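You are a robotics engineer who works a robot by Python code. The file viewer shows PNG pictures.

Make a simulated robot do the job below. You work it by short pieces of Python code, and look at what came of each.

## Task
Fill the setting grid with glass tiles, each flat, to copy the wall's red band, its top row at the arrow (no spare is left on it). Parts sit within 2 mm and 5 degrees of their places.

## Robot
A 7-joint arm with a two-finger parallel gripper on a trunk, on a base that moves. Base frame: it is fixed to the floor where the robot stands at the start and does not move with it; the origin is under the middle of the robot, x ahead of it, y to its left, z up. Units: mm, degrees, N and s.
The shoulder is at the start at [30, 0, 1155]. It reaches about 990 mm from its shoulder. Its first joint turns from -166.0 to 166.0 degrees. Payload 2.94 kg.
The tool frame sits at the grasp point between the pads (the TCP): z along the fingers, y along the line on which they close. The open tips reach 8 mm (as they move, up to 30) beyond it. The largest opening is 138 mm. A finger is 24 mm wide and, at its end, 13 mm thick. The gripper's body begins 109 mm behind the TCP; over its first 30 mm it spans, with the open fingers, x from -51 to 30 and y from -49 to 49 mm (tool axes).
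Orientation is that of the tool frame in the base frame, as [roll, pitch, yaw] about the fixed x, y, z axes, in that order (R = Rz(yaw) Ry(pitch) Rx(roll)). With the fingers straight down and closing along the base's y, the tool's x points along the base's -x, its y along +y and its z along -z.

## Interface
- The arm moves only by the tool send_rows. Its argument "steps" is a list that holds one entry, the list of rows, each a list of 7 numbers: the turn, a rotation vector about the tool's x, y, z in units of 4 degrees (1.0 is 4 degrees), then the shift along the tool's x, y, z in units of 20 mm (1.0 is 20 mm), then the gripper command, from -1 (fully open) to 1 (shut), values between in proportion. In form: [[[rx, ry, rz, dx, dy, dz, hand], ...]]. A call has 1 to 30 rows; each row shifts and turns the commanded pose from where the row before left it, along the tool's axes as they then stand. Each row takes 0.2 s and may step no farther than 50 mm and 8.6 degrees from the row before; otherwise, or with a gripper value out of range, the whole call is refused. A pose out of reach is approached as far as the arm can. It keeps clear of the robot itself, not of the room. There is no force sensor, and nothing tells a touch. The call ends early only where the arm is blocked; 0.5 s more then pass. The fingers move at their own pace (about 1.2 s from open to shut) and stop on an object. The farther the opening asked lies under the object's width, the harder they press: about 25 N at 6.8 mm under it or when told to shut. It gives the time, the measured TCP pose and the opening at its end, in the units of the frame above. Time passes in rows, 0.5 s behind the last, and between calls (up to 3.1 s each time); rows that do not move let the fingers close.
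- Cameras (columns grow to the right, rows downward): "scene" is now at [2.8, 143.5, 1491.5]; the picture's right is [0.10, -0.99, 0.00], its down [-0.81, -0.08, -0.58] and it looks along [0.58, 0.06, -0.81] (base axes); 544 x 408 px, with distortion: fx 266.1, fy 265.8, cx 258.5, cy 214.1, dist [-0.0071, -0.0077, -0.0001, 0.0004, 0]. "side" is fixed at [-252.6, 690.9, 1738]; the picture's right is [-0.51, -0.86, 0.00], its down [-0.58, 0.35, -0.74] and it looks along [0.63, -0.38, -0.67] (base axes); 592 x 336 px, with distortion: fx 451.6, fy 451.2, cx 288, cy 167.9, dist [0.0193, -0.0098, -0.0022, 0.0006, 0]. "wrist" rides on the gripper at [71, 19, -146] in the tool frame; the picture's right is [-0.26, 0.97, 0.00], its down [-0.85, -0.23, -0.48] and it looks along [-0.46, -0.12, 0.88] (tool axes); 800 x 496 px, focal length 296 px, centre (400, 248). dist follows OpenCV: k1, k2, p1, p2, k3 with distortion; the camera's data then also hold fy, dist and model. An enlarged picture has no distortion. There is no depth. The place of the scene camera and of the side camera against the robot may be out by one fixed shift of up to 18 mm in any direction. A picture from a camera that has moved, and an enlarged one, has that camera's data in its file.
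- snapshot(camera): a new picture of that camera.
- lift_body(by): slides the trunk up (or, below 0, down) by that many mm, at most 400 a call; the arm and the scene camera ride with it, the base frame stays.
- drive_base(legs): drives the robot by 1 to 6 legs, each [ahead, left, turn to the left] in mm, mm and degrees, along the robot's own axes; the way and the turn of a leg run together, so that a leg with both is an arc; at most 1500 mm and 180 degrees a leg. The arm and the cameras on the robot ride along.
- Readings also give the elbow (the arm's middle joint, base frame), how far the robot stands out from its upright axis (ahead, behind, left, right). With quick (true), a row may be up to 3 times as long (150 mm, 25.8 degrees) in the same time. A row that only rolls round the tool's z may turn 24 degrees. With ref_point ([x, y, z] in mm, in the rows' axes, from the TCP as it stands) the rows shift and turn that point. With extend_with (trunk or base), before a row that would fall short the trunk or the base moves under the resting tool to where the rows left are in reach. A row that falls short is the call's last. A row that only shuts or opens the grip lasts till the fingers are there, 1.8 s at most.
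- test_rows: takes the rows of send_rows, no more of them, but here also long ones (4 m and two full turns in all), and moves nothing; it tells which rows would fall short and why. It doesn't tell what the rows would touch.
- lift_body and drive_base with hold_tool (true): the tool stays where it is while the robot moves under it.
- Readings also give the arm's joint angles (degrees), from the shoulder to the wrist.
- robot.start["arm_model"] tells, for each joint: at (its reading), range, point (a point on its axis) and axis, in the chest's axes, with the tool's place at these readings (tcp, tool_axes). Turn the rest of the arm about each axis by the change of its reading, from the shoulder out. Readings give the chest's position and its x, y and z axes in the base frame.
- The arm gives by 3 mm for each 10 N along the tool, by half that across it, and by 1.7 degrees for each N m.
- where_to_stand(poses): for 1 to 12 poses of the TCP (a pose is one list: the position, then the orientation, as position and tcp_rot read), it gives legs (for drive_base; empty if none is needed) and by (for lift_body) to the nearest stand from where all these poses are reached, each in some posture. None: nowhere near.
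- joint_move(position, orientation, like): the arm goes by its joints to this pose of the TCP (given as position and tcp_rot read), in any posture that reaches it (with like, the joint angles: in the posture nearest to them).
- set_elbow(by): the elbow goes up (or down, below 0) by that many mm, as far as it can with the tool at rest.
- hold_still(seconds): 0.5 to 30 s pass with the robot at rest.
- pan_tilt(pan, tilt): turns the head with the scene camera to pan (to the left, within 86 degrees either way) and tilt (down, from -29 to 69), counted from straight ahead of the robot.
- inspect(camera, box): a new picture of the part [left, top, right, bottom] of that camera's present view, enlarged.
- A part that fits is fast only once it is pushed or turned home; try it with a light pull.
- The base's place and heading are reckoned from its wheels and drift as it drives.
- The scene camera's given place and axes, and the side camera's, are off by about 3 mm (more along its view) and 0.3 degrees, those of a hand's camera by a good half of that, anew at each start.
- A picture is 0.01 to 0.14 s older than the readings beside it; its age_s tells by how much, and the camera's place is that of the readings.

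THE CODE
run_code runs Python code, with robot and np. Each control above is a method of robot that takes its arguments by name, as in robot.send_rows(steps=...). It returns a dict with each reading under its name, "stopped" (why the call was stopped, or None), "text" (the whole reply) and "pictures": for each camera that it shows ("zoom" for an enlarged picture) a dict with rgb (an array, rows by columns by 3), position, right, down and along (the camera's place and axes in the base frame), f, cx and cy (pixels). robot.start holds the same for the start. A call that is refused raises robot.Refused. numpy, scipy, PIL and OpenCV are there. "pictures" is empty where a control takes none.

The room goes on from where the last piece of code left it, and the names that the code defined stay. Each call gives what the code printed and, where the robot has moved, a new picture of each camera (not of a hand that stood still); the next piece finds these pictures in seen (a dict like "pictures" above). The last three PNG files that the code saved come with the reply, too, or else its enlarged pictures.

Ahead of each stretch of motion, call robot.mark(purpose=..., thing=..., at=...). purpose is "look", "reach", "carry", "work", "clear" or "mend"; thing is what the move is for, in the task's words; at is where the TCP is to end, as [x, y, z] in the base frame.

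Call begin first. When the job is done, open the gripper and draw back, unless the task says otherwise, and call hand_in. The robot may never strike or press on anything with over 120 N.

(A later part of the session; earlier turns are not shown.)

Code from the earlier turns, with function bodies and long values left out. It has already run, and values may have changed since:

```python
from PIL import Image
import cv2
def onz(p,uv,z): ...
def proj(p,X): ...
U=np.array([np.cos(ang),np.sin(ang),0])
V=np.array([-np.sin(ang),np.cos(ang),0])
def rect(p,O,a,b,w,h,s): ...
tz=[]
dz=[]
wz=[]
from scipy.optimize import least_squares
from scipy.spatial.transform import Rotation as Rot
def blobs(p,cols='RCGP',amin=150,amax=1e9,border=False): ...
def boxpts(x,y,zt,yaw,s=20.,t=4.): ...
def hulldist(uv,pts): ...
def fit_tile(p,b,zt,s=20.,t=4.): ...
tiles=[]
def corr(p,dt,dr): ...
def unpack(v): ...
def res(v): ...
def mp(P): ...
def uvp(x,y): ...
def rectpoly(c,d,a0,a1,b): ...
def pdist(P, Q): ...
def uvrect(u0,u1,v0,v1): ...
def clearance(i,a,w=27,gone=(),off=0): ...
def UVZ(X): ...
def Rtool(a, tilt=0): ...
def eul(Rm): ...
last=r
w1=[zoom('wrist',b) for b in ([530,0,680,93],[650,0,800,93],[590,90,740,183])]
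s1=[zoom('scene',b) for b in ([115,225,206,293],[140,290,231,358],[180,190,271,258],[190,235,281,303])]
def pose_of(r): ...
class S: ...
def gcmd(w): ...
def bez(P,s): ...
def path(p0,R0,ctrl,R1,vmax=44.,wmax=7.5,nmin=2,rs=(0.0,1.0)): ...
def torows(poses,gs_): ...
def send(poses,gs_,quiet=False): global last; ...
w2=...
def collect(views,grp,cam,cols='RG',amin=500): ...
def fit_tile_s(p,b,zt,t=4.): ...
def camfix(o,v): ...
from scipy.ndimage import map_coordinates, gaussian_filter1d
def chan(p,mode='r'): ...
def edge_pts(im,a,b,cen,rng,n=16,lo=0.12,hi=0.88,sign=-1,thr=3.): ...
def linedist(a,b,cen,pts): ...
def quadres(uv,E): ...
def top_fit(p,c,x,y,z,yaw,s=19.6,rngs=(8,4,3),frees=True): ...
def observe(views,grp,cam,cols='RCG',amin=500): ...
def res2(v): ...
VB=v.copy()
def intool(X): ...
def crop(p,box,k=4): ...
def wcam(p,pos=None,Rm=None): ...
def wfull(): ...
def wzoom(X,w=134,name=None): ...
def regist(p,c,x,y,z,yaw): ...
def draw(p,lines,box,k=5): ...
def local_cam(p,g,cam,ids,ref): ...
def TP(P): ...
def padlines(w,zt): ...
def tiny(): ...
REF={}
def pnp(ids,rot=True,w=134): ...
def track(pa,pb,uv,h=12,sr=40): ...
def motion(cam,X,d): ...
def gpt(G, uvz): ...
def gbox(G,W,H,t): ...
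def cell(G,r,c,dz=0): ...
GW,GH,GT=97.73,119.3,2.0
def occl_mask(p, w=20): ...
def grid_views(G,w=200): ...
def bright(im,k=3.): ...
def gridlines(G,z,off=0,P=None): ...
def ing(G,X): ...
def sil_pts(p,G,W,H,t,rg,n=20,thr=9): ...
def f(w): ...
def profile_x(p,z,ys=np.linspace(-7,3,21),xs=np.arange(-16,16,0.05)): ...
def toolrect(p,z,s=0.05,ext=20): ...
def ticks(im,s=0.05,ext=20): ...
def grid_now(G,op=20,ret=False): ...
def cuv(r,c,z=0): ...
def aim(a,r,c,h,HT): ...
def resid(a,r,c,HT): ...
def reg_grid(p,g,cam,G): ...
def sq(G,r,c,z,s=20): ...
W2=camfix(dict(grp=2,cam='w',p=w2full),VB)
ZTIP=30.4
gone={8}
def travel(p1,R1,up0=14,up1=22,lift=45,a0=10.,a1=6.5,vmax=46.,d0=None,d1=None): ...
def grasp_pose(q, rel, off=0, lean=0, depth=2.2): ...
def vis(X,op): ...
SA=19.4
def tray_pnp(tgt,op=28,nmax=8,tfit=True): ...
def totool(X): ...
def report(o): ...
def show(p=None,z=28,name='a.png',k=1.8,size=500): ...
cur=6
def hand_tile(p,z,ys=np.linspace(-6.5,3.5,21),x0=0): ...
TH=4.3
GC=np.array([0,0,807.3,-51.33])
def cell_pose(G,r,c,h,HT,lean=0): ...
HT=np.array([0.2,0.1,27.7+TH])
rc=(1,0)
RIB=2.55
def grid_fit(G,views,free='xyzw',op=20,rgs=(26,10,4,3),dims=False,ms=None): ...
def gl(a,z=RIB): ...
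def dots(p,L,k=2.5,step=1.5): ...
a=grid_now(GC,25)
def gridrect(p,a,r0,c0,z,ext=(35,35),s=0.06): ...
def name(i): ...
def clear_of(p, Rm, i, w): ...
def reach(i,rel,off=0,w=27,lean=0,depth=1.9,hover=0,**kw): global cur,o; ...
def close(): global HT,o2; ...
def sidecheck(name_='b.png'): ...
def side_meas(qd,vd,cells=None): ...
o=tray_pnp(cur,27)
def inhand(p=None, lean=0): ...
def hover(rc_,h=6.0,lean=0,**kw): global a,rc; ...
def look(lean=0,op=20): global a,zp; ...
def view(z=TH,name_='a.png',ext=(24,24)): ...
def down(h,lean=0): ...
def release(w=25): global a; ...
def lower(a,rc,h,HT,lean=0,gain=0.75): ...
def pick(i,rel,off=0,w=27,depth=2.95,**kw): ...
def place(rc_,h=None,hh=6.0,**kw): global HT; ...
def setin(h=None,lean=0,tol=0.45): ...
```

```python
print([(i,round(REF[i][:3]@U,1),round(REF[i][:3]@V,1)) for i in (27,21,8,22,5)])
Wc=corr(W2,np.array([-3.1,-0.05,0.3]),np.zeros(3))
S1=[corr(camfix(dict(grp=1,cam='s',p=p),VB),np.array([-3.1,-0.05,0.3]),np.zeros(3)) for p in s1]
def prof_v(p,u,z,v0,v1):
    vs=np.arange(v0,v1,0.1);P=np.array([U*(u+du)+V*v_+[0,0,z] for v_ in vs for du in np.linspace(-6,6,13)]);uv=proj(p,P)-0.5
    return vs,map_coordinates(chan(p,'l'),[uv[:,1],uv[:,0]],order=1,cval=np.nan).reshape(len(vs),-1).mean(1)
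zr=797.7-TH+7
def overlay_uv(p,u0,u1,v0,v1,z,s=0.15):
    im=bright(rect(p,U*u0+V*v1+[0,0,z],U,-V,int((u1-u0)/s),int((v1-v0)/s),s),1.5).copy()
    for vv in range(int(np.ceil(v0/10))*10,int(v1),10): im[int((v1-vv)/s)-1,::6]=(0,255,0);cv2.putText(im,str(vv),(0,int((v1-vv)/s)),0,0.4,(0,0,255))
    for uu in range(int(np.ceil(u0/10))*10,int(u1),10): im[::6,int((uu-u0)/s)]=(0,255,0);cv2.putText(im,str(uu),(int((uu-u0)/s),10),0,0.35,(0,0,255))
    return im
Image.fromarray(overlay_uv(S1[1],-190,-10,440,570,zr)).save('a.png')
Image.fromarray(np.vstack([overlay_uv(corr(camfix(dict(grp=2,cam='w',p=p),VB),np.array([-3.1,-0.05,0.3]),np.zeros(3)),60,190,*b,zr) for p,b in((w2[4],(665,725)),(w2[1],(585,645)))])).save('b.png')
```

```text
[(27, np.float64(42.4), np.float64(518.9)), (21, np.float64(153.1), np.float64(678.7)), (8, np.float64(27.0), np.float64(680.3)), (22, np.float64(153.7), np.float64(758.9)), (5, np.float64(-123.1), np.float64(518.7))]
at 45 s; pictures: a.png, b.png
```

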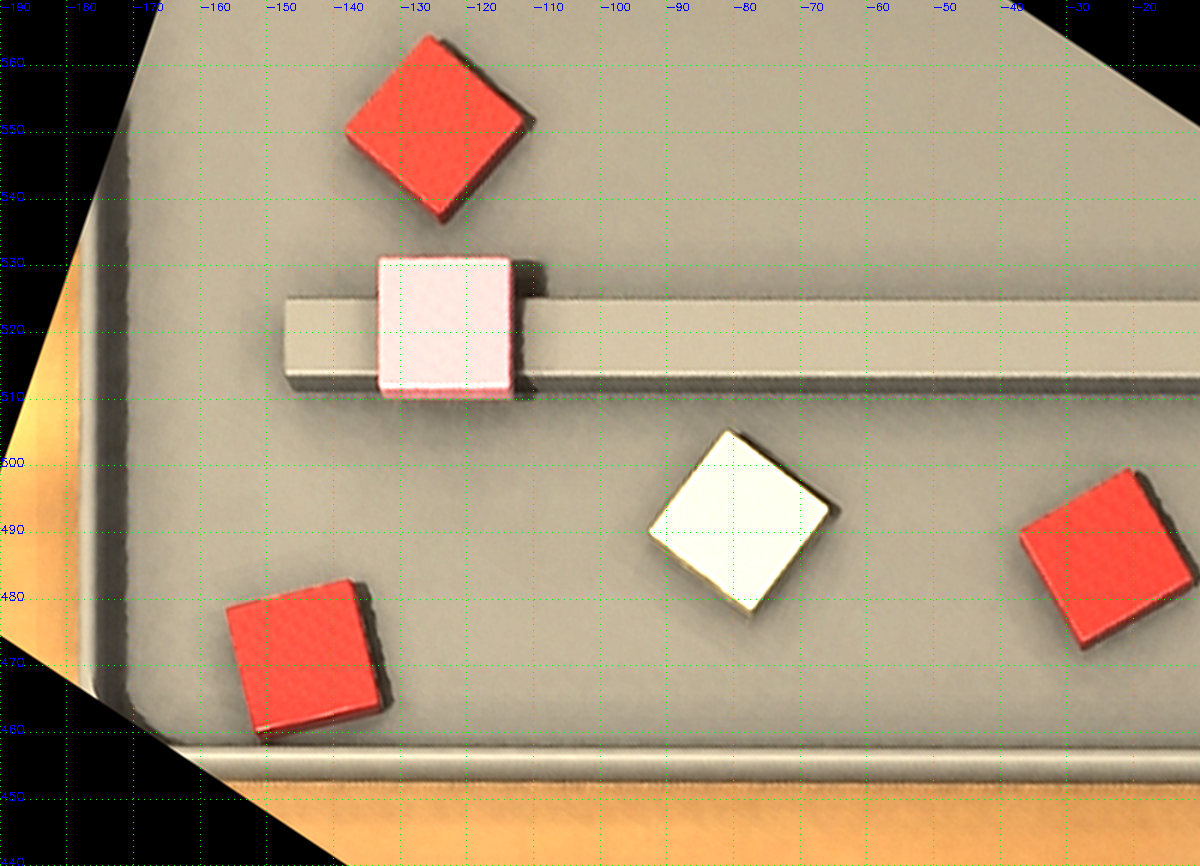

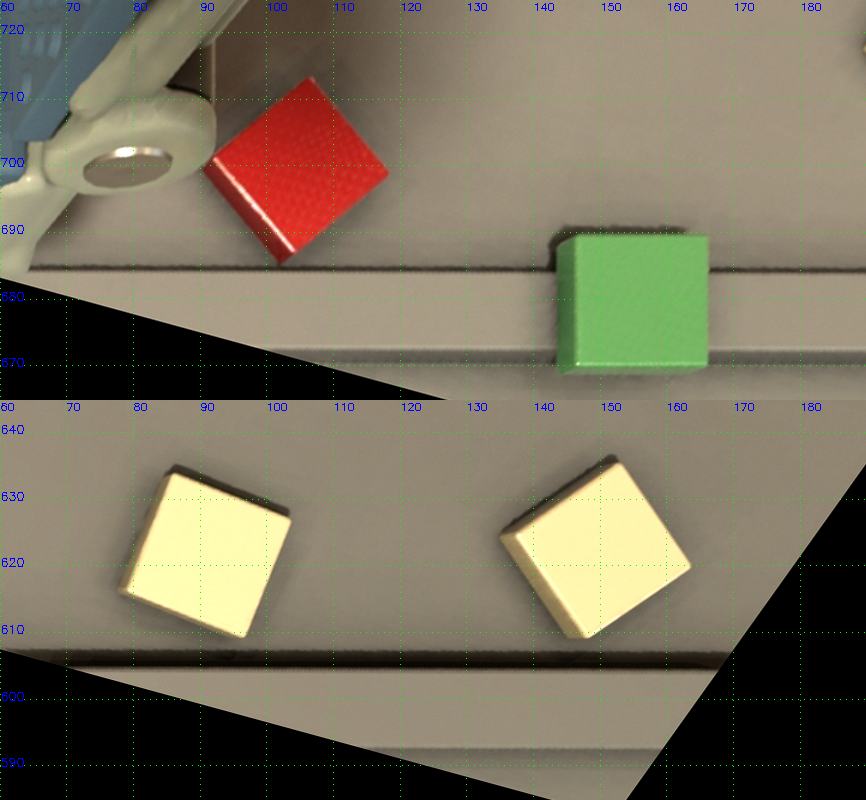

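```python
def ribpoly(vc): return np.array([(U*a_+V*(vc-0.002*a_+b_))[:2] for a_,b_ in((-147.5,-6),(230,-6),(230,6),(-147.5,6))])
fixed={'rib%d'%k:ribpoly(v_) for k,v_ in enumerate((519.0,598.8,678.6,758.5))}
fixed.update(rimL=uvrect(-185,-171,440,830),rimR=uvrect(254,265,440,830),rimF=uvrect(-185,265,440,459),rimB=uvrect(-185,265,818,835))
for i in (14,19,18,4,1,9,2,3,23,24,25,17,26,16,11,0):
    q=REF[i]
    for rel in ((q[3]-129)%90-90,(q[3]-129)%90):
        s_=[]
        for off in (-14,-12,-10,-8,-6,-3,0,3,6,8,10,12):
            p1,R1=grasp_pose(q,rel,off);s_.append(clear_of(p1,R1,i,25)[0][0])
        if max(s_)>0: print(i,tiles[i]['c'],'rel %4.0f'%rel,' '.join('%5.1f'%x for x in s_))
```

```text
14 R rel   40   2.2   0.7  -0.8  -2.4  -3.9  -6.2  -8.5 -10.8 -13.1 -14.6 -16.1 -17.6
19 C rel  -37  -7.3  -5.7  -4.1  -2.5  -0.9   1.5   3.9   6.3   8.7   7.8   6.2   4.6
19 C rel   53  -7.2  -6.0  -4.8  -3.6  -2.4  -0.6   1.2   3.0   4.8   6.0   5.5   4.3
18 C rel   35   5.4   3.7   2.1   0.4  -1.2  -3.7  -6.1  -8.6 -11.1 -12.7 -14.3 -16.0
4 C rel  -38 -15.7 -14.1 -12.5 -11.0  -9.4  -7.0  -4.6  -2.2   0.2   1.7   0.7  -0.8
1 R rel  -41   4.5   6.0   7.5   5.6   3.6   0.6  -2.4  -4.6  -6.9  -8.3  -9.8 -11.3
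1 R rel   49   4.5   5.9   6.4   5.1   3.7   0.7  -2.3  -5.3  -7.4  -8.8 -10.1 -11.4
9 R rel  -14   2.7   4.6   6.6   8.5   7.3   4.4   1.5  -1.4  -4.3  -6.3  -8.2 -10.2
2 R rel  -35   0.1   1.8   3.4   5.1   6.7   9.2   7.4   4.9   2.5   0.8  -0.8  -2.5
2 R rel   55   0.2   1.4   2.5   3.7   4.8   5.7   4.0   2.3   0.6  -0.6  -1.7  -2.8
3 R rel   -7 -15.5 -13.5 -11.5  -9.5  -7.5  -4.6  -1.6   1.4   4.4   6.4   8.3  10.3
23 R rel   30  -9.4  -7.7  -6.0  -4.2  -2.5   0.1   2.7   2.4  -0.2  -1.9  -3.6  -5.4
24 R rel  -71   4.0   3.4   2.7   2.1   1.4   0.5  -0.5  -1.5  -2.4  -3.5  -5.5  -7.5
24 R rel   19   7.5   9.4  11.3  11.6   9.7   6.8   4.0   1.1  -1.7  -3.6  -5.5  -7.4
25 R rel  -64 -10.3  -9.5  -8.6  -7.7  -6.8  -5.4  -4.1  -2.7  -1.4  -0.5   0.4   1.3
25 R rel   26 -10.6  -8.8  -7.0  -5.2  -3.4  -0.7   1.9   4.6   7.3   9.1  10.9  10.8
17 C rel    2  -2.9  -0.9   1.1   3.1   5.1   8.1  11.1  14.1  17.1  19.1  21.1  19.2
26 C rel  -19 -15.5 -13.6 -11.7  -9.8  -7.9  -5.1  -2.3   0.6   3.4   5.3   7.2   5.6
16 C rel  -22   9.9   8.0   6.2   4.3   2.5  -0.3  -3.1  -5.9  -8.7 -10.6 -12.4 -14.3
11 C rel  -78  -0.6  -0.2   0.3   0.7   1.1   1.8   2.4   3.0   3.7   2.0   0.1  -1.9
11 C rel   12  -3.4  -3.0  -2.6  -2.2  -1.8  -1.1  -0.5   0.1   0.8   1.2   1.6   2.1
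at 45 s; pictures: none, as the robot has not moved
```

```python
pick(14,40,off=-14,w=25,up1=26)
```

```text
clear [(np.float64(2.2), 'rib2'), (np.float64(14.4), 'rib3')] V 712.3
t 48.0 n 15 cmd [614.75 372.63 825.15] err [ 0.85  0.97 -1.95] [-0.2   0.04 -0.16] open 25.0 stopped None
refs [21, 16, 19, 15, 3, 2, 11] rms 0.05 sz 0.13 cam err [-0.22 -0.42  0.22 -0.19 -0.04 -0.19] | map in tool [12.95  0.3  27.52] seen in tool [12.85  0.25 27.52] yaw off -0.1 [8, 16, 16, 16]
t 48.8 n 1 cmd [614.75 372.63 825.15] err [ 0.85  0.97 -1.85] [-0.22 -0.06 -0.16] open 19.5 stopped None
HT [12.85  0.1  31.86] top z before/after 27.52 27.6
at 49 s; pictures: scene, wrist, side, a.png
```

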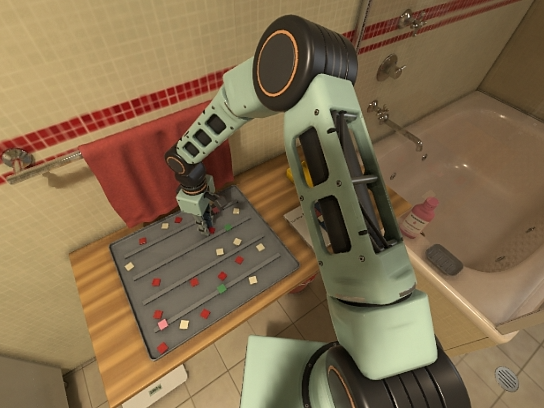

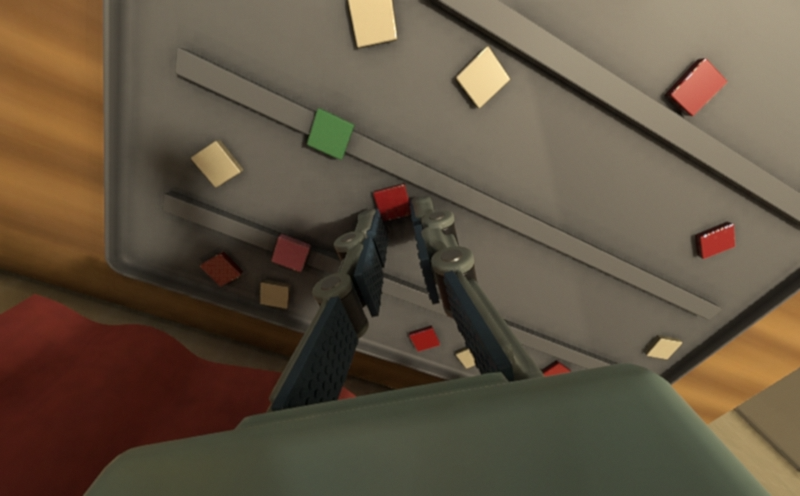

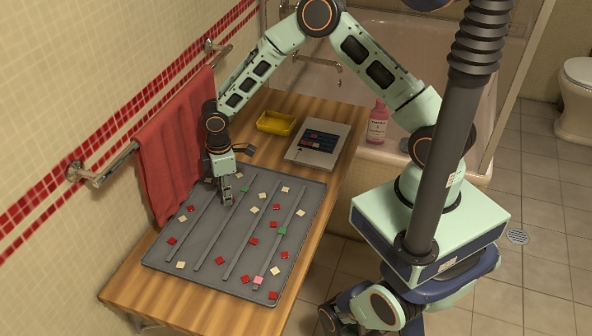

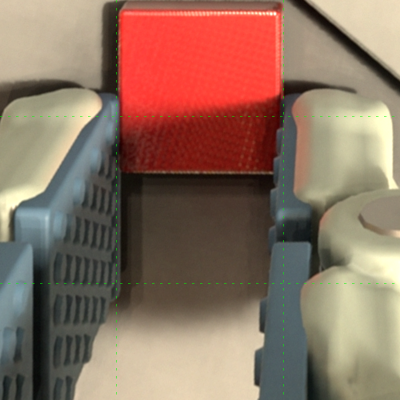

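```python
_om=occl_mask
def occl_mask(p,w=20):
    m=_om(p,w)
    if w<=25:
        B=HT+np.array([[a_*13,b_*12,c_] for a_ in(1,-1) for b_ in(1,-1) for c_ in(-8,3)]);cv2.fillConvexPoly(m,cv2.convexHull(proj(p,TP(B)).astype(np.int32)),1)
    return m
GC[:3]+=[-0.15,0.05,0.1]
place((0,2))
```

```text
t 52.2 n 15 cmd [750.03  24.56 845.11] err [ 1.77  0.24 -0.11] [0.08 0.06 0.2 ] open 19.5 stopped None
grid [-51.26   0.1    0.02] [0.04 0.64] off [-0.21  0.32 -0.34] resid [ 0.38 -0.04  6.34] inhand [ -0.13 177.35   0.04 440.64]
CHECK
at 52 s; pictures: scene, wrist, side, a.png
```

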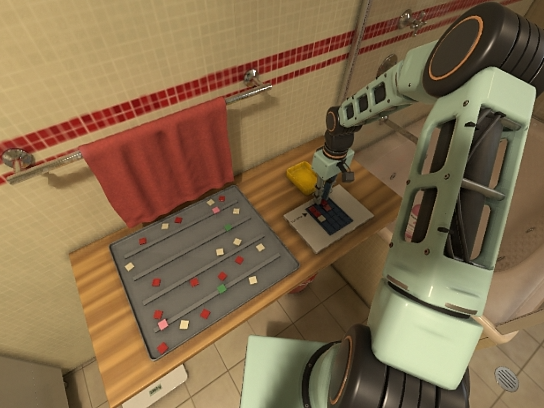

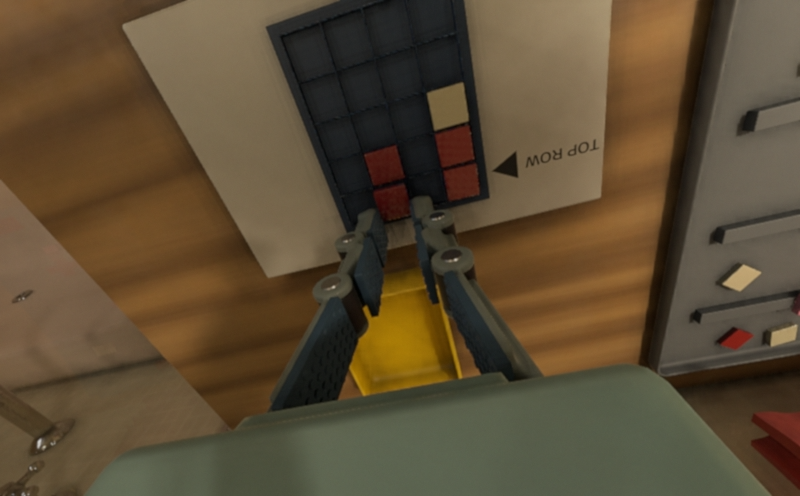

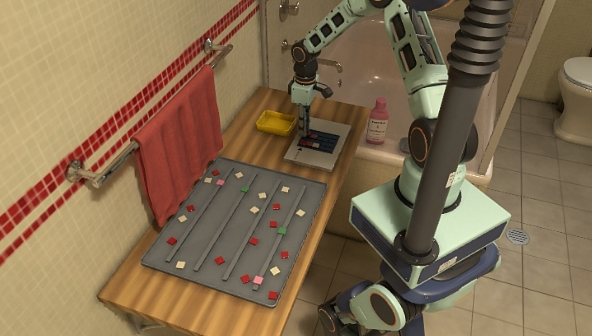

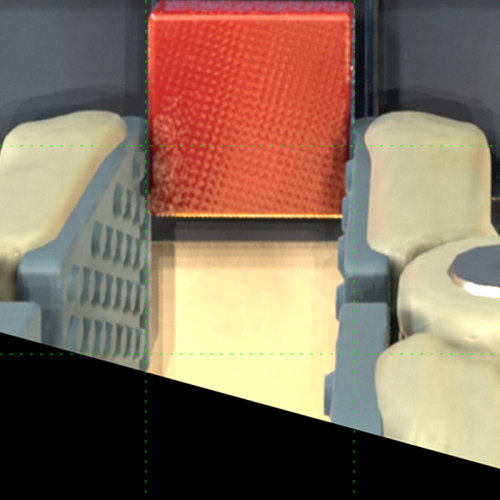

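```python
ims=[]
for p in a['views']:
    pc=corr(p,np.zeros(3),np.r_[a['v'][4:6],0]);m=occl_mask(p);e=sil_pts(pc,a['v'][:4],GW,GH,GT,3,n=60)
    im=bright(p['rgb'],1.5);im[m>0]//=2
    if len(e):
        d=hulldist(proj(pc,gbox(a['v'][:4],GW,GH,GT)),e)
        for q,dd in zip(e,d): cv2.circle(im,tuple(q.astype(int).tolist()),3,(255,0,0) if abs(dd)>0.4 else (0,255,0),-1)
    ims.append(im)
Image.fromarray(np.vstack([np.hstack(ims[:2]),np.hstack(ims[2:])])).resize((1100,682)).save('a.png')
```

```text
at 52 s; pictures: a.png
```

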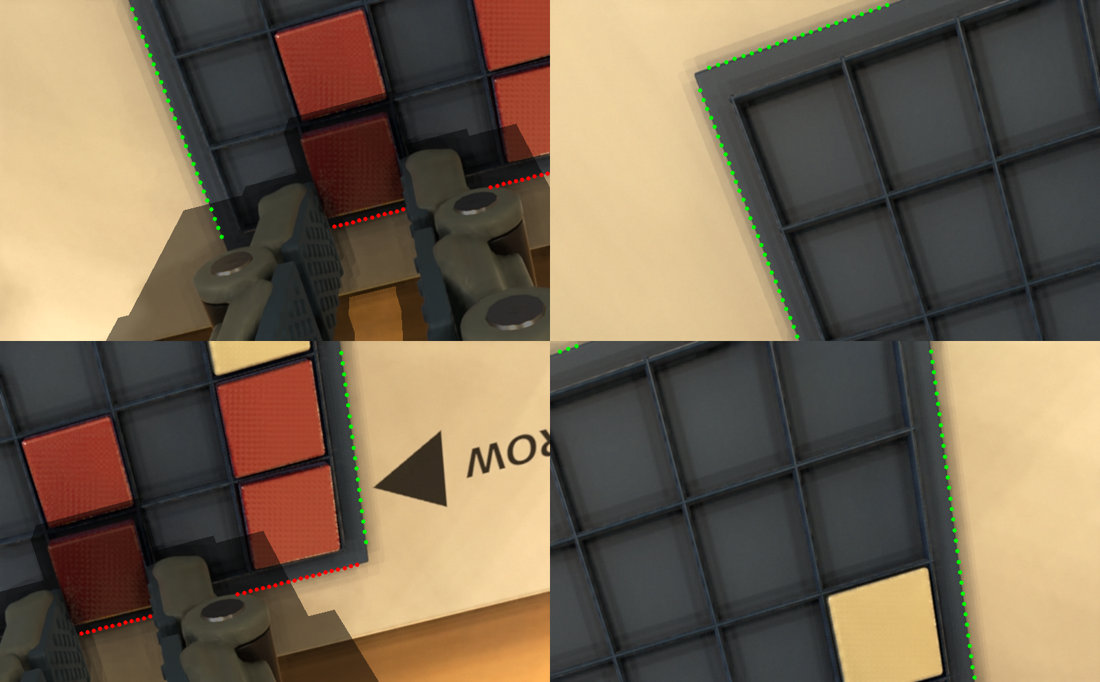

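```python
def place(rc_,h=None,hh=6.0,**kw):
    global HT
    hover(rc_,hh,**kw);ih,_=inhand(zp)
    if last['opening']>18.8 and abs(ih[0])<0.5 and abs(ih[2])<0.5 and a['e'][1]<1.2:
        HT[0]+=(ih[0]+ih[2])/2*0.7;setin(h)
    else: print('CHECK');show(zp,z=HT[2]-TH)
setin()
```

```text
t 53.2 n 3 cmd [749.88  24.79 840.34] err [ 3.22 -0.59  0.26] [ 0.14 -0.02 -0.06] open 19.5 stopped None
grid [-51.26   0.11   0.  ] [0.04 0.51] off [-0.12  0.52 -0.2 ] resid [ 0.19 -0.21  1.43] inhand [ -0.08  79.56   0.09 348.71]
t 53.7 n 1 cmd [749.88  24.79 840.34] err [ 3.32 -0.79  0.66] [ 0.06 -0.08 -0.06] open 25.3 stopped None
after release resid [ 0.45 -0.23  1.8 ]
at 54 s; pictures: scene, wrist, side, a.png
```

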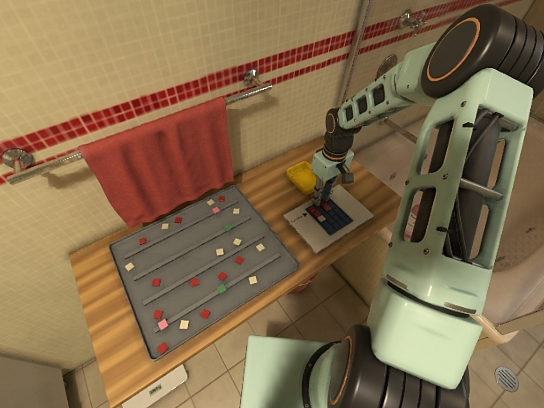

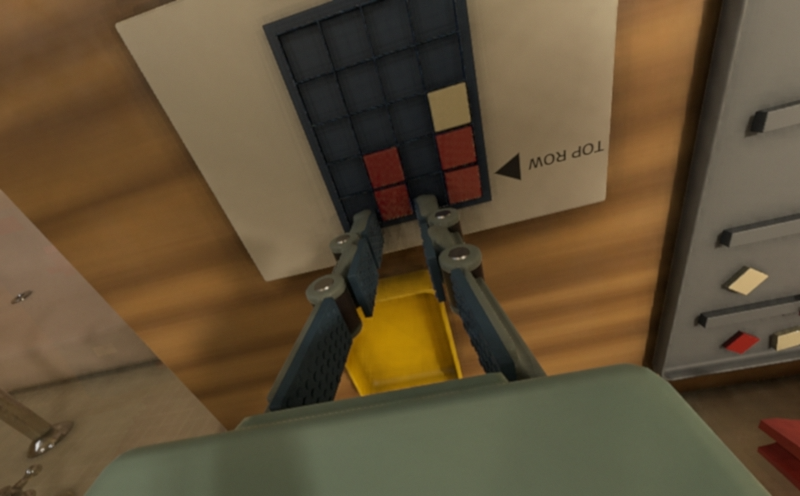

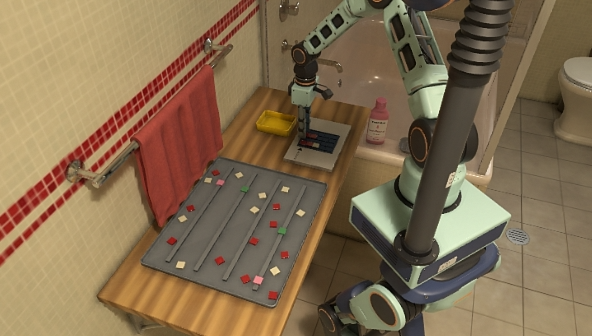

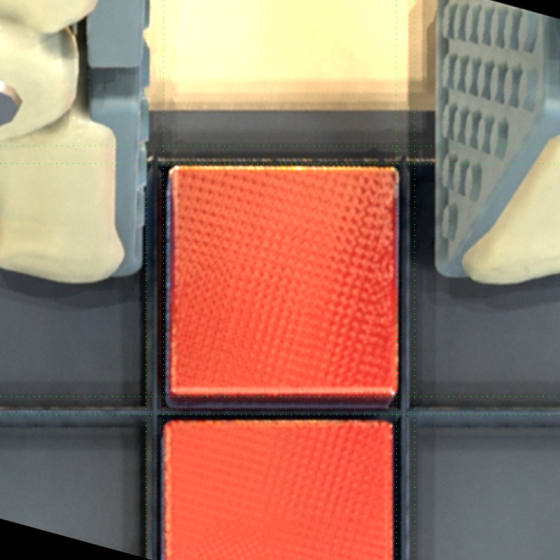

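```python
pick(19,-37,off=6,w=27)
```

```text
clear [(np.float64(8.1), 'rib3'), (np.float64(8.8), 'rib2')] V 718.5
t 56.7 n 13 cmd [687.45 292.76 825.15] err [ 0.95 -0.36 -1.45] [0.1  0.   0.01] open 27.5 stopped None
refs [21, 20, 10] rms 0.01 sz 0.41 cam err [-0.6  -1.72  0.21 -0.02  0.02 -0.06] | map in tool [-6.74  1.83 27.63] seen in tool [-6.82  1.76 27.63] yaw off 0.0 [0, 15, 16, 16]
t 57.4 n 1 cmd [687.45 292.76 825.15] err [ 1.05 -0.36 -1.55] [0.1  0.   0.01] open 19.8 stopped None
HT [-6.7   0.1  31.92] top z before/after 27.63 27.61
at 57 s; pictures: scene, wrist, side, a.png
```

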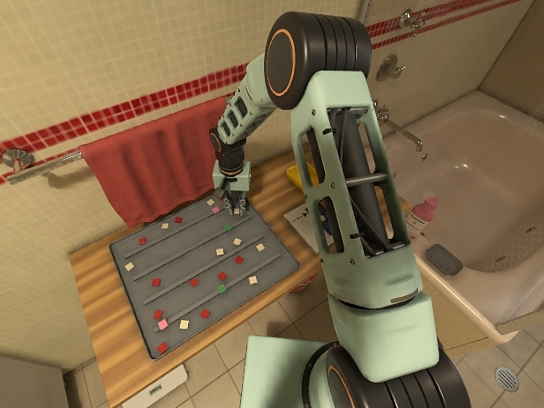

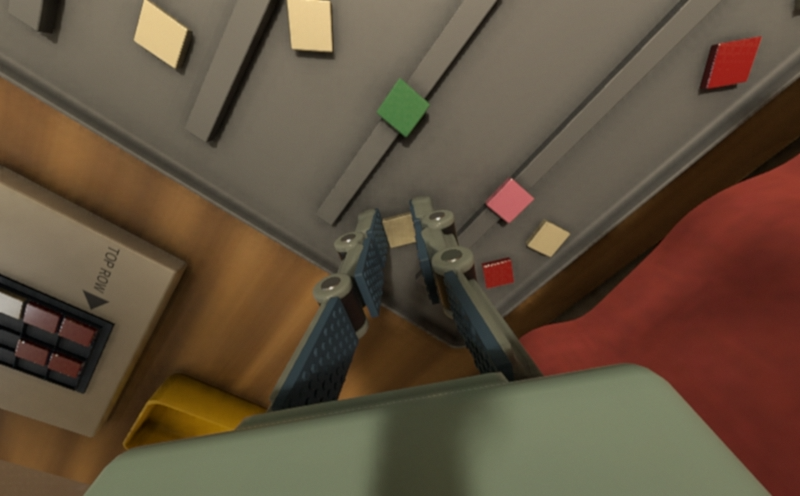

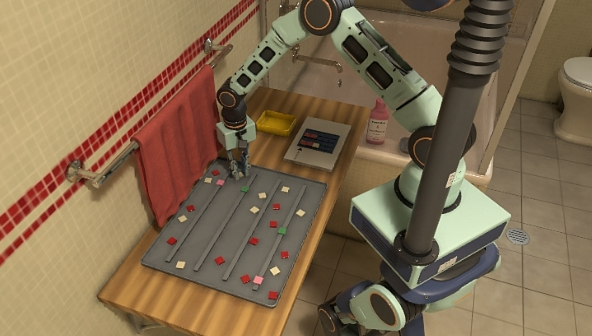

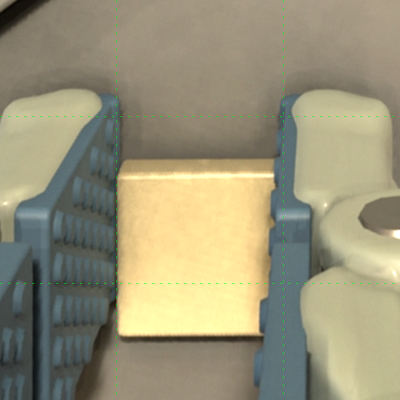

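```python
for i in (5,22):
    fs=[]
    for g,c,L in((0,'s',tz),(0,'d',dz),(0,'w',wz),(1,'w',w1),(1,'s',s1),(2,'w',w2)):
        for p in L:
            q=corr(camfix(dict(grp=g,cam=c,p=p),VB),np.array([-3.1,-0.05,0.3]),np.zeros(3));uv=proj(q,boxpts(*REF[i]));H_,W_=p['rgb'].shape[:2]
            if uv.min()<8 or uv[:,0].max()>W_-8 or uv[:,1].max()>H_-8: continue
            t=top_fit(q,'R',*REF[i],19.3,rngs=(6,4,3),frees=False)
            if t and min(t['n'])>12 and t['rms']<0.5: fs.append(t['v'][:3])
    m=np.median(fs,0);print(i,len(fs),np.std(fs,0).round(2),(m-REF[i][[0,1,3]]).round(2));REF[i][[0,1,3]]=m;tiles[i]['c']='p'
place((2,2))
```

```text
5 3 [0.08 0.03 0.07] [ 0.96  0.21 -0.42]
22 5 [0.03 0.04 0.18] [-0.31  0.13 -0.62]
t 60.7 n 14 cmd [701.25 -14.66 845.17] err [ 1.15  0.36 -0.97] [-0.27  0.17 -0.2 ] open 19.8 stopped None
grid [-50.97  -0.05   0.03] [0.03 0.12] off [-0.04  0.15 -0.08] resid [ 0.15 -0.06  6.08] inhand [ -0.02 227.19   0.05 341.16]
t 62.1 n 3 cmd [701.23 -14.55 840.54] err [-0.33  1.25 -1.04] [-0.14  0.01  0.13] open 19.8 stopped None
grid [-51.29  -0.    -0.03] [0.03 0.1 ] off [-0.09 -0.01 -0.03] resid [-0.06  0.12  1.4 ] inhand [  0.08  71.81   0.05 331.43]
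t 62.7 n 1 cmd [701.23 -14.55 840.54] err [ 0.17 -1.05 -1.14] [-0.14  0.01  0.03] open 24.9 stopped None
after release resid [ 0.16 -1.79  1.79]
at 63 s; pictures: scene, wrist, side, a.png
```

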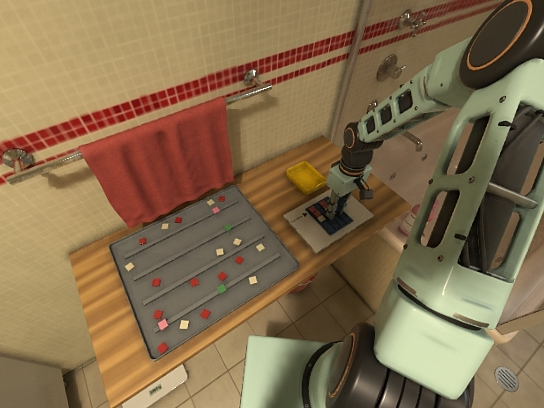

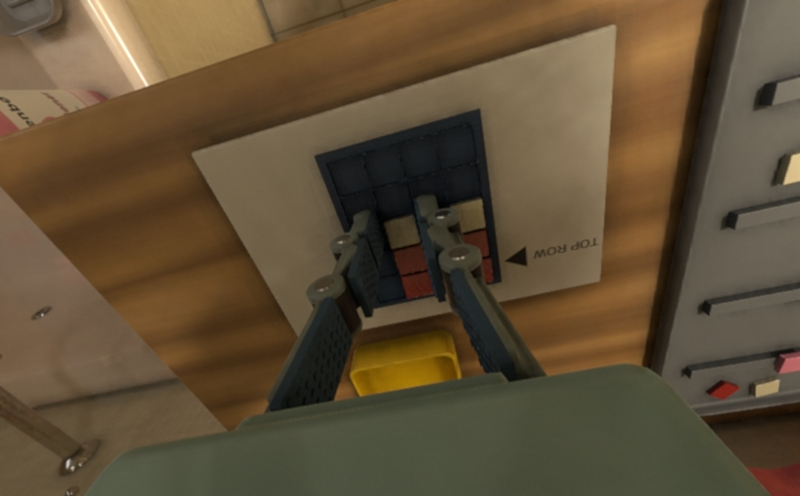

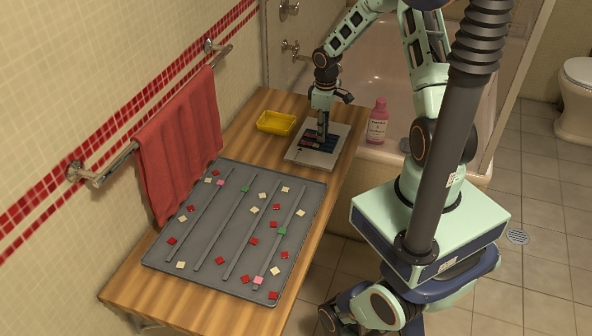

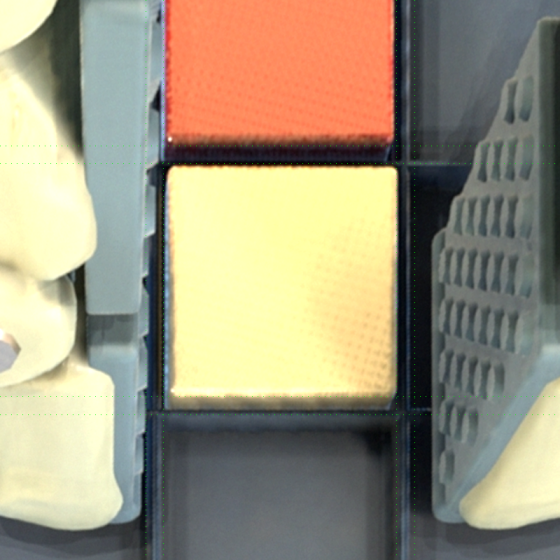

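```python
pick(18,35,off=-12,w=25,up1=26)
```

```text
clear [(np.float64(3.7), 'rib1'), (np.float64(11.3), 't16')] V 632.6
t 66.1 n 15 cmd [583.21 285.07 825.15] err [ 0.69  0.03 -2.05] [ 0.03  0.1  -0.14] open 24.9 stopped None
refs [27, 3, 2] rms 0.03 sz 0.74 cam err [-0.85 -0.92 -0.29 -0.1   0.02 -0.13] | map in tool [10.53 -0.4  27.05] seen in tool [10.31 -0.81 27.05] yaw off -0.3 [8, 16, 16, 16]
t 66.9 n 1 cmd [583.21 285.07 825.15] err [ 1.19  0.13 -2.05] [ 0.03  0.1  -0.14] open 19.5 stopped None
HT [10.47  0.1  31.08] top z before/after 27.05 26.51
at 67 s; pictures: scene, wrist, side, a.png
```

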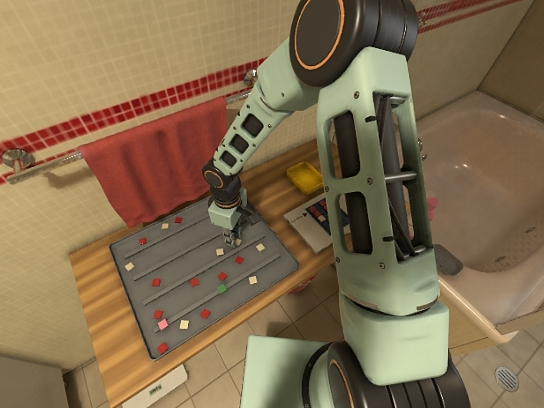

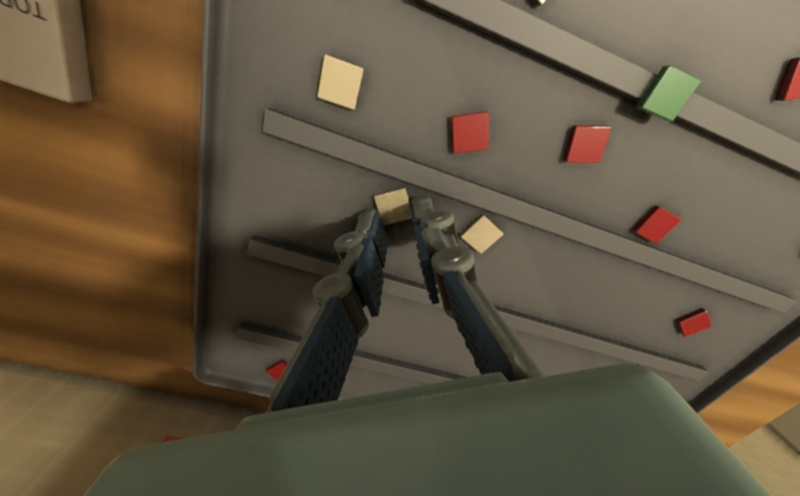

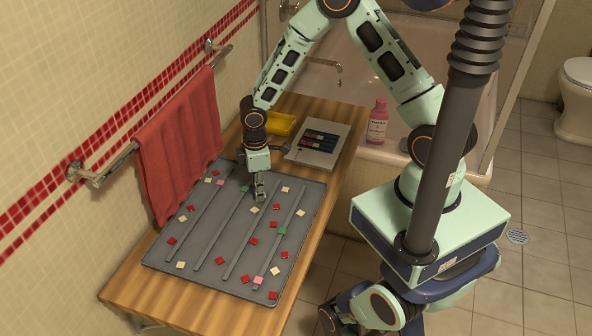

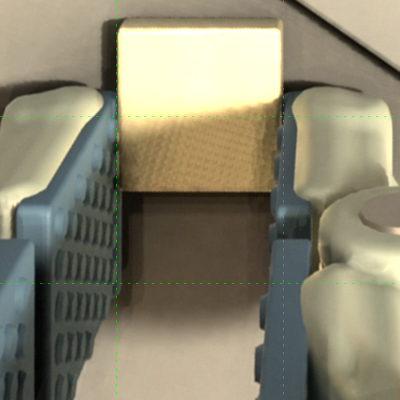

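```python
def tray_pnp(tgt,op=28,nmax=8,tfit=True):
    ids=[i for i in REF if i not in gone and i!=tgt and vis(boxpts(*REF[i]),op if op!=25 else 25.1)]
    ids.sort(key=lambda i:np.linalg.norm(REF[i][:2]-S.p[:2]));ids=ids[:nmax+2];Z={i:wzoom(REF[i][:3],160) for i in ids}
    c=wfull()['position'];v=np.zeros(6)
    for it in range(2):
        ob=[];Rm=Rot.from_rotvec(np.radians(v[3:6])).inv();F=lambda X:c+Rm.apply(np.array(X)-c-v[:3])
        for i in ids:
            q=REF[i];p=Z[i];X=F(q[:3]);sc_=np.linalg.norm(np.diff(proj(p,[X,X+S.R[:,1]]),axis=0))
            t=top_fit(p,tiles[i]['c'],X[0],X[1],X[2],q[3]-v[5],SA,rngs=(3*sc_,sc_,3) if it==0 else (0.8*sc_,3),frees=False)
            if t and t['rms']<1.5 and min(t['n'])>6 and np.hypot(*(t['v'][:2]-X[:2]))<(4 if it==0 else 0.8) and abs(t['v'][2]-q[3])<2.5: ob.append((i,p,q,np.r_[t['v'][:2],X[2]]))
        def f(v):
            r=[(onz(corr(p,v[:3],v[3:6]),proj(p,w),q[2])[0,:2]-q[:2])/0.15 for i,p,q,w in ob]
            return np.concatenate(r+[v[3:5]/0.15,v[5:6]/0.25,v[:2]/1.5,v[2:3]/0.6])
        r=least_squares(f,v,loss='soft_l1');v=r.x
    Rm=Rot.from_rotvec(np.radians(v[3:6])).inv();F=lambda X:c+Rm.apply(np.array(X)-c-v[:3])
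    sg=np.sqrt(np.diag(np.linalg.inv(r.jac.T@r.jac)))
    out=dict(F=F,v=v,ids=[o_[0] for o_ in ob],rms=np.sqrt(np.mean(r.fun[:-6]**2))*0.15 if ob else 0,sz=sg[2])
    q=REF[tgt];X=F(q[:3]);out['map']=np.r_[X,q[3]-v[5]];out['q']=out['map'].copy()
    if tfit:
        p=wzoom(X);t=top_fit(p,tiles[tgt]['c'],X[0],X[1],X[2],q[3]-v[5],SA,rngs=(10,5,3),frees=False);out['p']=p
        if t: out['q']=np.r_[t['v'][:2],X[2],t['v'][2]];out['t']=t
    return out
o2=tray_pnp(cur,20,tfit=False);report(o2)
t=totool(o2['map']);HT=np.array([t[0],0.1,t[2]+TH]);print(HT,inhand()[0]);tiny()
```

```text
refs [17, 24, 3, 2] rms 0.11 sz 0.33 cam err [-0.84 -1.12 -0.66 -0.02  0.   -0.21] | map in tool [10.54 -0.25 26.77] seen in tool [10.54 -0.25 26.77] yaw off 0.2 None
[10.54460273  0.1        31.07112535] [ -0.09  47.08   0.18 194.65]
at 67 s; pictures: z.png
```

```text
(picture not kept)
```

```python
for i in (25,27,17,24,3,2,16,23):
    q=REF[i];X=o2['F'](q[:3]);p=wzoom(q[:3],160);sc_=np.linalg.norm(np.diff(proj(p,[X,X+S.R[:,1]]),axis=0))
    t=top_fit(p,tiles[i]['c'],X[0],X[1],X[2],q[3],SA,rngs=(0.8*sc_,3),frees=False);t2=top_fit(p,tiles[i]['c'],X[0],X[1],X[2],q[3],SA,rngs=(0.8*sc_,3),frees=True)
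    print(i,vis(boxpts(*q),20),round(sc_,1),t and (t['n'],t['rms'].round(2),(t['v'][:2]-X[:2]).round(2)),t2 and (t2['v'][3].round(2),t2['rms'].round(2),(t2['v'][:2]-X[:2]).round(2)))
tiny()
```

```text
25 True 9.5 ([16, 16, 16, 4], np.float64(0.28), array([-0.04, -0.03])) (np.float64(19.29), np.float64(0.34), array([-0.07, -0.08]))
27 True 11.3 ([16, 14, 3, 16], np.float64(0.55), array([ 0.04, -0.18])) (np.float64(18.91), np.float64(0.18), array([-0.06,  0.27]))
17 True 9.8 ([16, 16, 16, 16], np.float64(0.65), array([-0.03, -0.25])) (np.float64(19.55), np.float64(0.06), array([-0.01, -0.2 ]))
24 True 9.7 ([16, 5, 16, 12], np.float64(0.52), array([-0.08, -0.02])) (np.float64(19.12), np.float64(0.42), array([0.04, 0.14]))
3 True 8.7 ([16, 16, 16, 16], np.float64(0.47), array([-0.08, -0.02])) (np.float64(19.36), np.float64(0.51), array([-0.09, -0.03]))
2 True 7.2 ([16, 16, 16, 16], np.float64(0.42), array([-0.03, -0.02])) (np.float64(19.29), np.float64(0.43), array([-0., -0.]))
16 False 8.0 ([16, 16, 16, 16], np.float64(0.43), array([-0.06, -0.03])) (np.float64(19.4), np.float64(0.43), array([-0.06, -0.03]))
23 False 11.7 ([0, 0, 14, 4], np.float64(0.49), array([-0.26,  0.24])) (np.float64(19.4), np.float64(0.49), array([-0.26,  0.24]))
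at 67 s; pictures: z.png
```

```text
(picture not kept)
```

```python
def tray_pnp(tgt,op=28,nmax=8,tfit=True):
    ids=[i for i in REF if i not in gone and i!=tgt and vis(boxpts(*REF[i]),op if op!=25 else 25.1)]
    ids.sort(key=lambda i:np.linalg.norm(REF[i][:2]-S.p[:2]));ids=ids[:nmax+2];Z={i:wzoom(REF[i][:3],160) for i in ids}
    c=wfull()['position'];v=np.zeros(6)
    for it in range(2):
        ob=[];Rm=Rot.from_rotvec(np.radians(v[3:6])).inv();F=lambda X:c+Rm.apply(np.array(X)-c-v[:3])
        for i in ids:
            q=REF[i];p=Z[i];X=F(q[:3]);sc_=np.linalg.norm(np.diff(proj(p,[X,X+S.R[:,1]]),axis=0))
            t=top_fit(p,tiles[i]['c'],X[0],X[1],X[2],q[3]-v[5],SA-0.1,rngs=(2.5*sc_,sc_,4) if it==0 else (0.8*sc_,4),frees=False)
            if t and t['rms']<1.5 and sorted(t['n'])[1]>6 and np.hypot(*(t['v'][:2]-X[:2]))<(4 if it==0 else 0.8) and abs(t['v'][2]-q[3])<2.5: ob.append((i,p,q,np.r_[t['v'][:2],X[2]]))
        def f(v):
            r=[(onz(corr(p,v[:3],v[3:6]),proj(p,w),q[2])[0,:2]-q[:2])/0.15 for i,p,q,w in ob]
            return np.concatenate(r+[v[3:5]/0.15,v[5:6]/0.25,v[:2]/1.5,v[2:3]/0.6])
        r=least_squares(f,v,loss='soft_l1');v=r.x
    Rm=Rot.from_rotvec(np.radians(v[3:6])).inv();F=lambda X:c+Rm.apply(np.array(X)-c-v[:3])
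    sg=np.sqrt(np.diag(np.linalg.inv(r.jac.T@r.jac)))
    out=dict(F=F,v=v,ids=[o_[0] for o_ in ob],rms=np.sqrt(np.mean(r.fun[:-6]**2))*0.15 if ob else 0,sz=sg[2])
    q=REF[tgt];X=F(q[:3]);out['map']=np.r_[X,q[3]-v[5]];out['q']=out['map'].copy()
    if tfit:
        p=wzoom(X);t=top_fit(p,tiles[tgt]['c'],X[0],X[1],X[2],q[3]-v[5],SA,rngs=(10,5,3),frees=False);out['p']=p
        if t: out['q']=np.r_[t['v'][:2],X[2],t['v'][2]];out['t']=t
    return out
o2=tray_pnp(cur,20,tfit=False);report(o2)
t=totool(o2['map']);HT=np.array([t[0],0.1,t[2]+TH])
place((4,0))
```

```text
refs [25, 17, 24, 27, 3, 2] rms 0.05 sz 0.29 cam err [-0.77 -1.02 -0.82 -0.02  0.03 -0.2 ] | map in tool [10.67 -0.3  26.59] seen in tool [10.67 -0.3  26.59] yaw off 0.2 None
t 70.0 n 14 cmd [654.27   2.8  844.14] err [ 0.43  0.8  -2.34] [-0.36 -0.03  0.  ] open 19.5 stopped None
grid [-51.33  -0.12   0.05] [0.03 0.09] off [0.36 0.7  0.62] resid [ 0.31 -0.72  5.38] inhand [ -0.04 355.29   0.08 324.53]
t 71.0 n 3 cmd [654.56   3.31 841.07] err [ 1.34  0.09 -1.67] [-0.36 -0.03  0.09] open 19.5 stopped None
grid [-51.38  -0.13   0.05] [0.03 0.09] off [ 0.25  0.19 -0.01] resid [-0.25  0.22  2.93] inhand [ -0.04 248.53   0.08 291.1 ]
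t 71.8 n 1 cmd [654.56   3.31 841.07] err [ 0.54 -0.21 -1.47] [ 0.    0.   -0.31] open 25.5 stopped None
after release resid [ 0.19 -0.04  2.9 ]
at 72 s; pictures: scene, wrist, side, a.png
```

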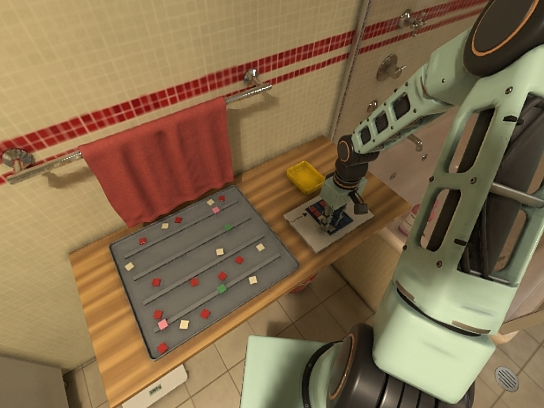

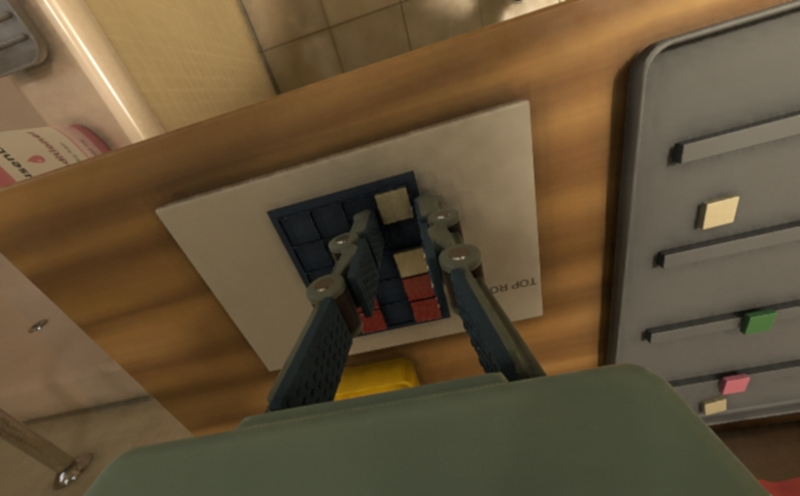

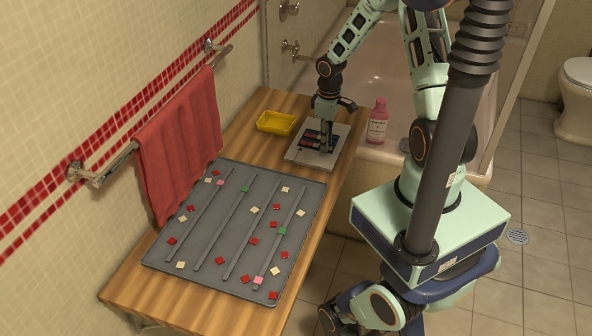

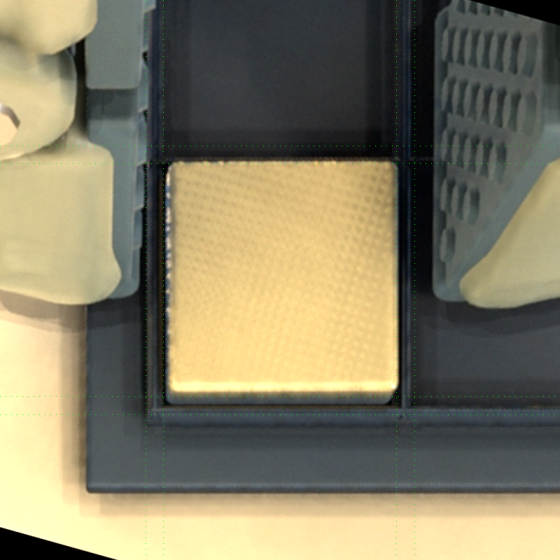

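```python
def descend(rel,off,w,depth=2.95,lean=0,gain=0.8):
    global o
    q=o['q'].copy();q[:3]=gain*q[:3]+(1-gain)*REF[cur][:3];q[2]=0.5*(o['q'][2]+REF[cur][2])
    p1,R1=grasp_pose(q,rel,off,lean,depth);robot.mark(purpose='reach',thing=name(cur),at=p1.tolist())
    d=S.p-p1;d0=np.array([0,0,d[2]]) if lean==0 else -R1[:,2]*d[2]/-R1[2,2]
    send([(p1+0.75*d0,R1),(p1+0.25*d0,R1),(p1,R1)],gcmd(w));o=tray_pnp(cur,w);report(o)
def tryclose(off):
    t=totool(o['q'])
    if 26.3<t[2]<27.95 and abs(t[1])<2.5 and abs(t[0]+off)<2.5: close();show(z=HT[2]-TH,size=400)
    else: print('NOT closed');show(z=t[2])
o=reach(4,-38,off=8.3,w=25,depth=2.95,hover=13,up1=12)
qd,vd=sidecheck();print(side_meas(qd,vd))
```

```text
clear [(np.float64(2.0), 'rib0'), (np.float64(2.1), 'rimF')] V 486.2
t 75.7 n 18 cmd [324.7  371.53 838.15] err [ 0.4   0.57 -0.45] [-0.19 -0.2   0.1 ] open 25.5 stopped None
refs [0, 11] rms 0.00 sz 0.50 cam err [-1.1   0.14 -0.09 -0.01  0.05  0.1 ] | map in tool [-9.53 -0.27 40.29] seen in tool [-9.49 -0.12 40.29] yaw off -0.5 [14, 16, 0, 16]
{(0, 0): array([ 8.97,  0.42,  6.41, 21.06]), (1, 0): array([ 0.97, -0.02,  0.07, 19.57]), (1, 2): array([ 0.44, -0.02,  0.01, 19.58]), (2, 0): array([ 0.76, -0.03,  0.11, 19.53]), (0, 2): array([ 0.82,  0.32,  0.2 , 19.79]), (2, 2): array([ 0.76, -0.07,  0.04, 19.53]), (4, 0): array([ 0.63,  0.41,  0.2 , 19.58])}
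at 76 s; pictures: scene, wrist, side, b.png
```

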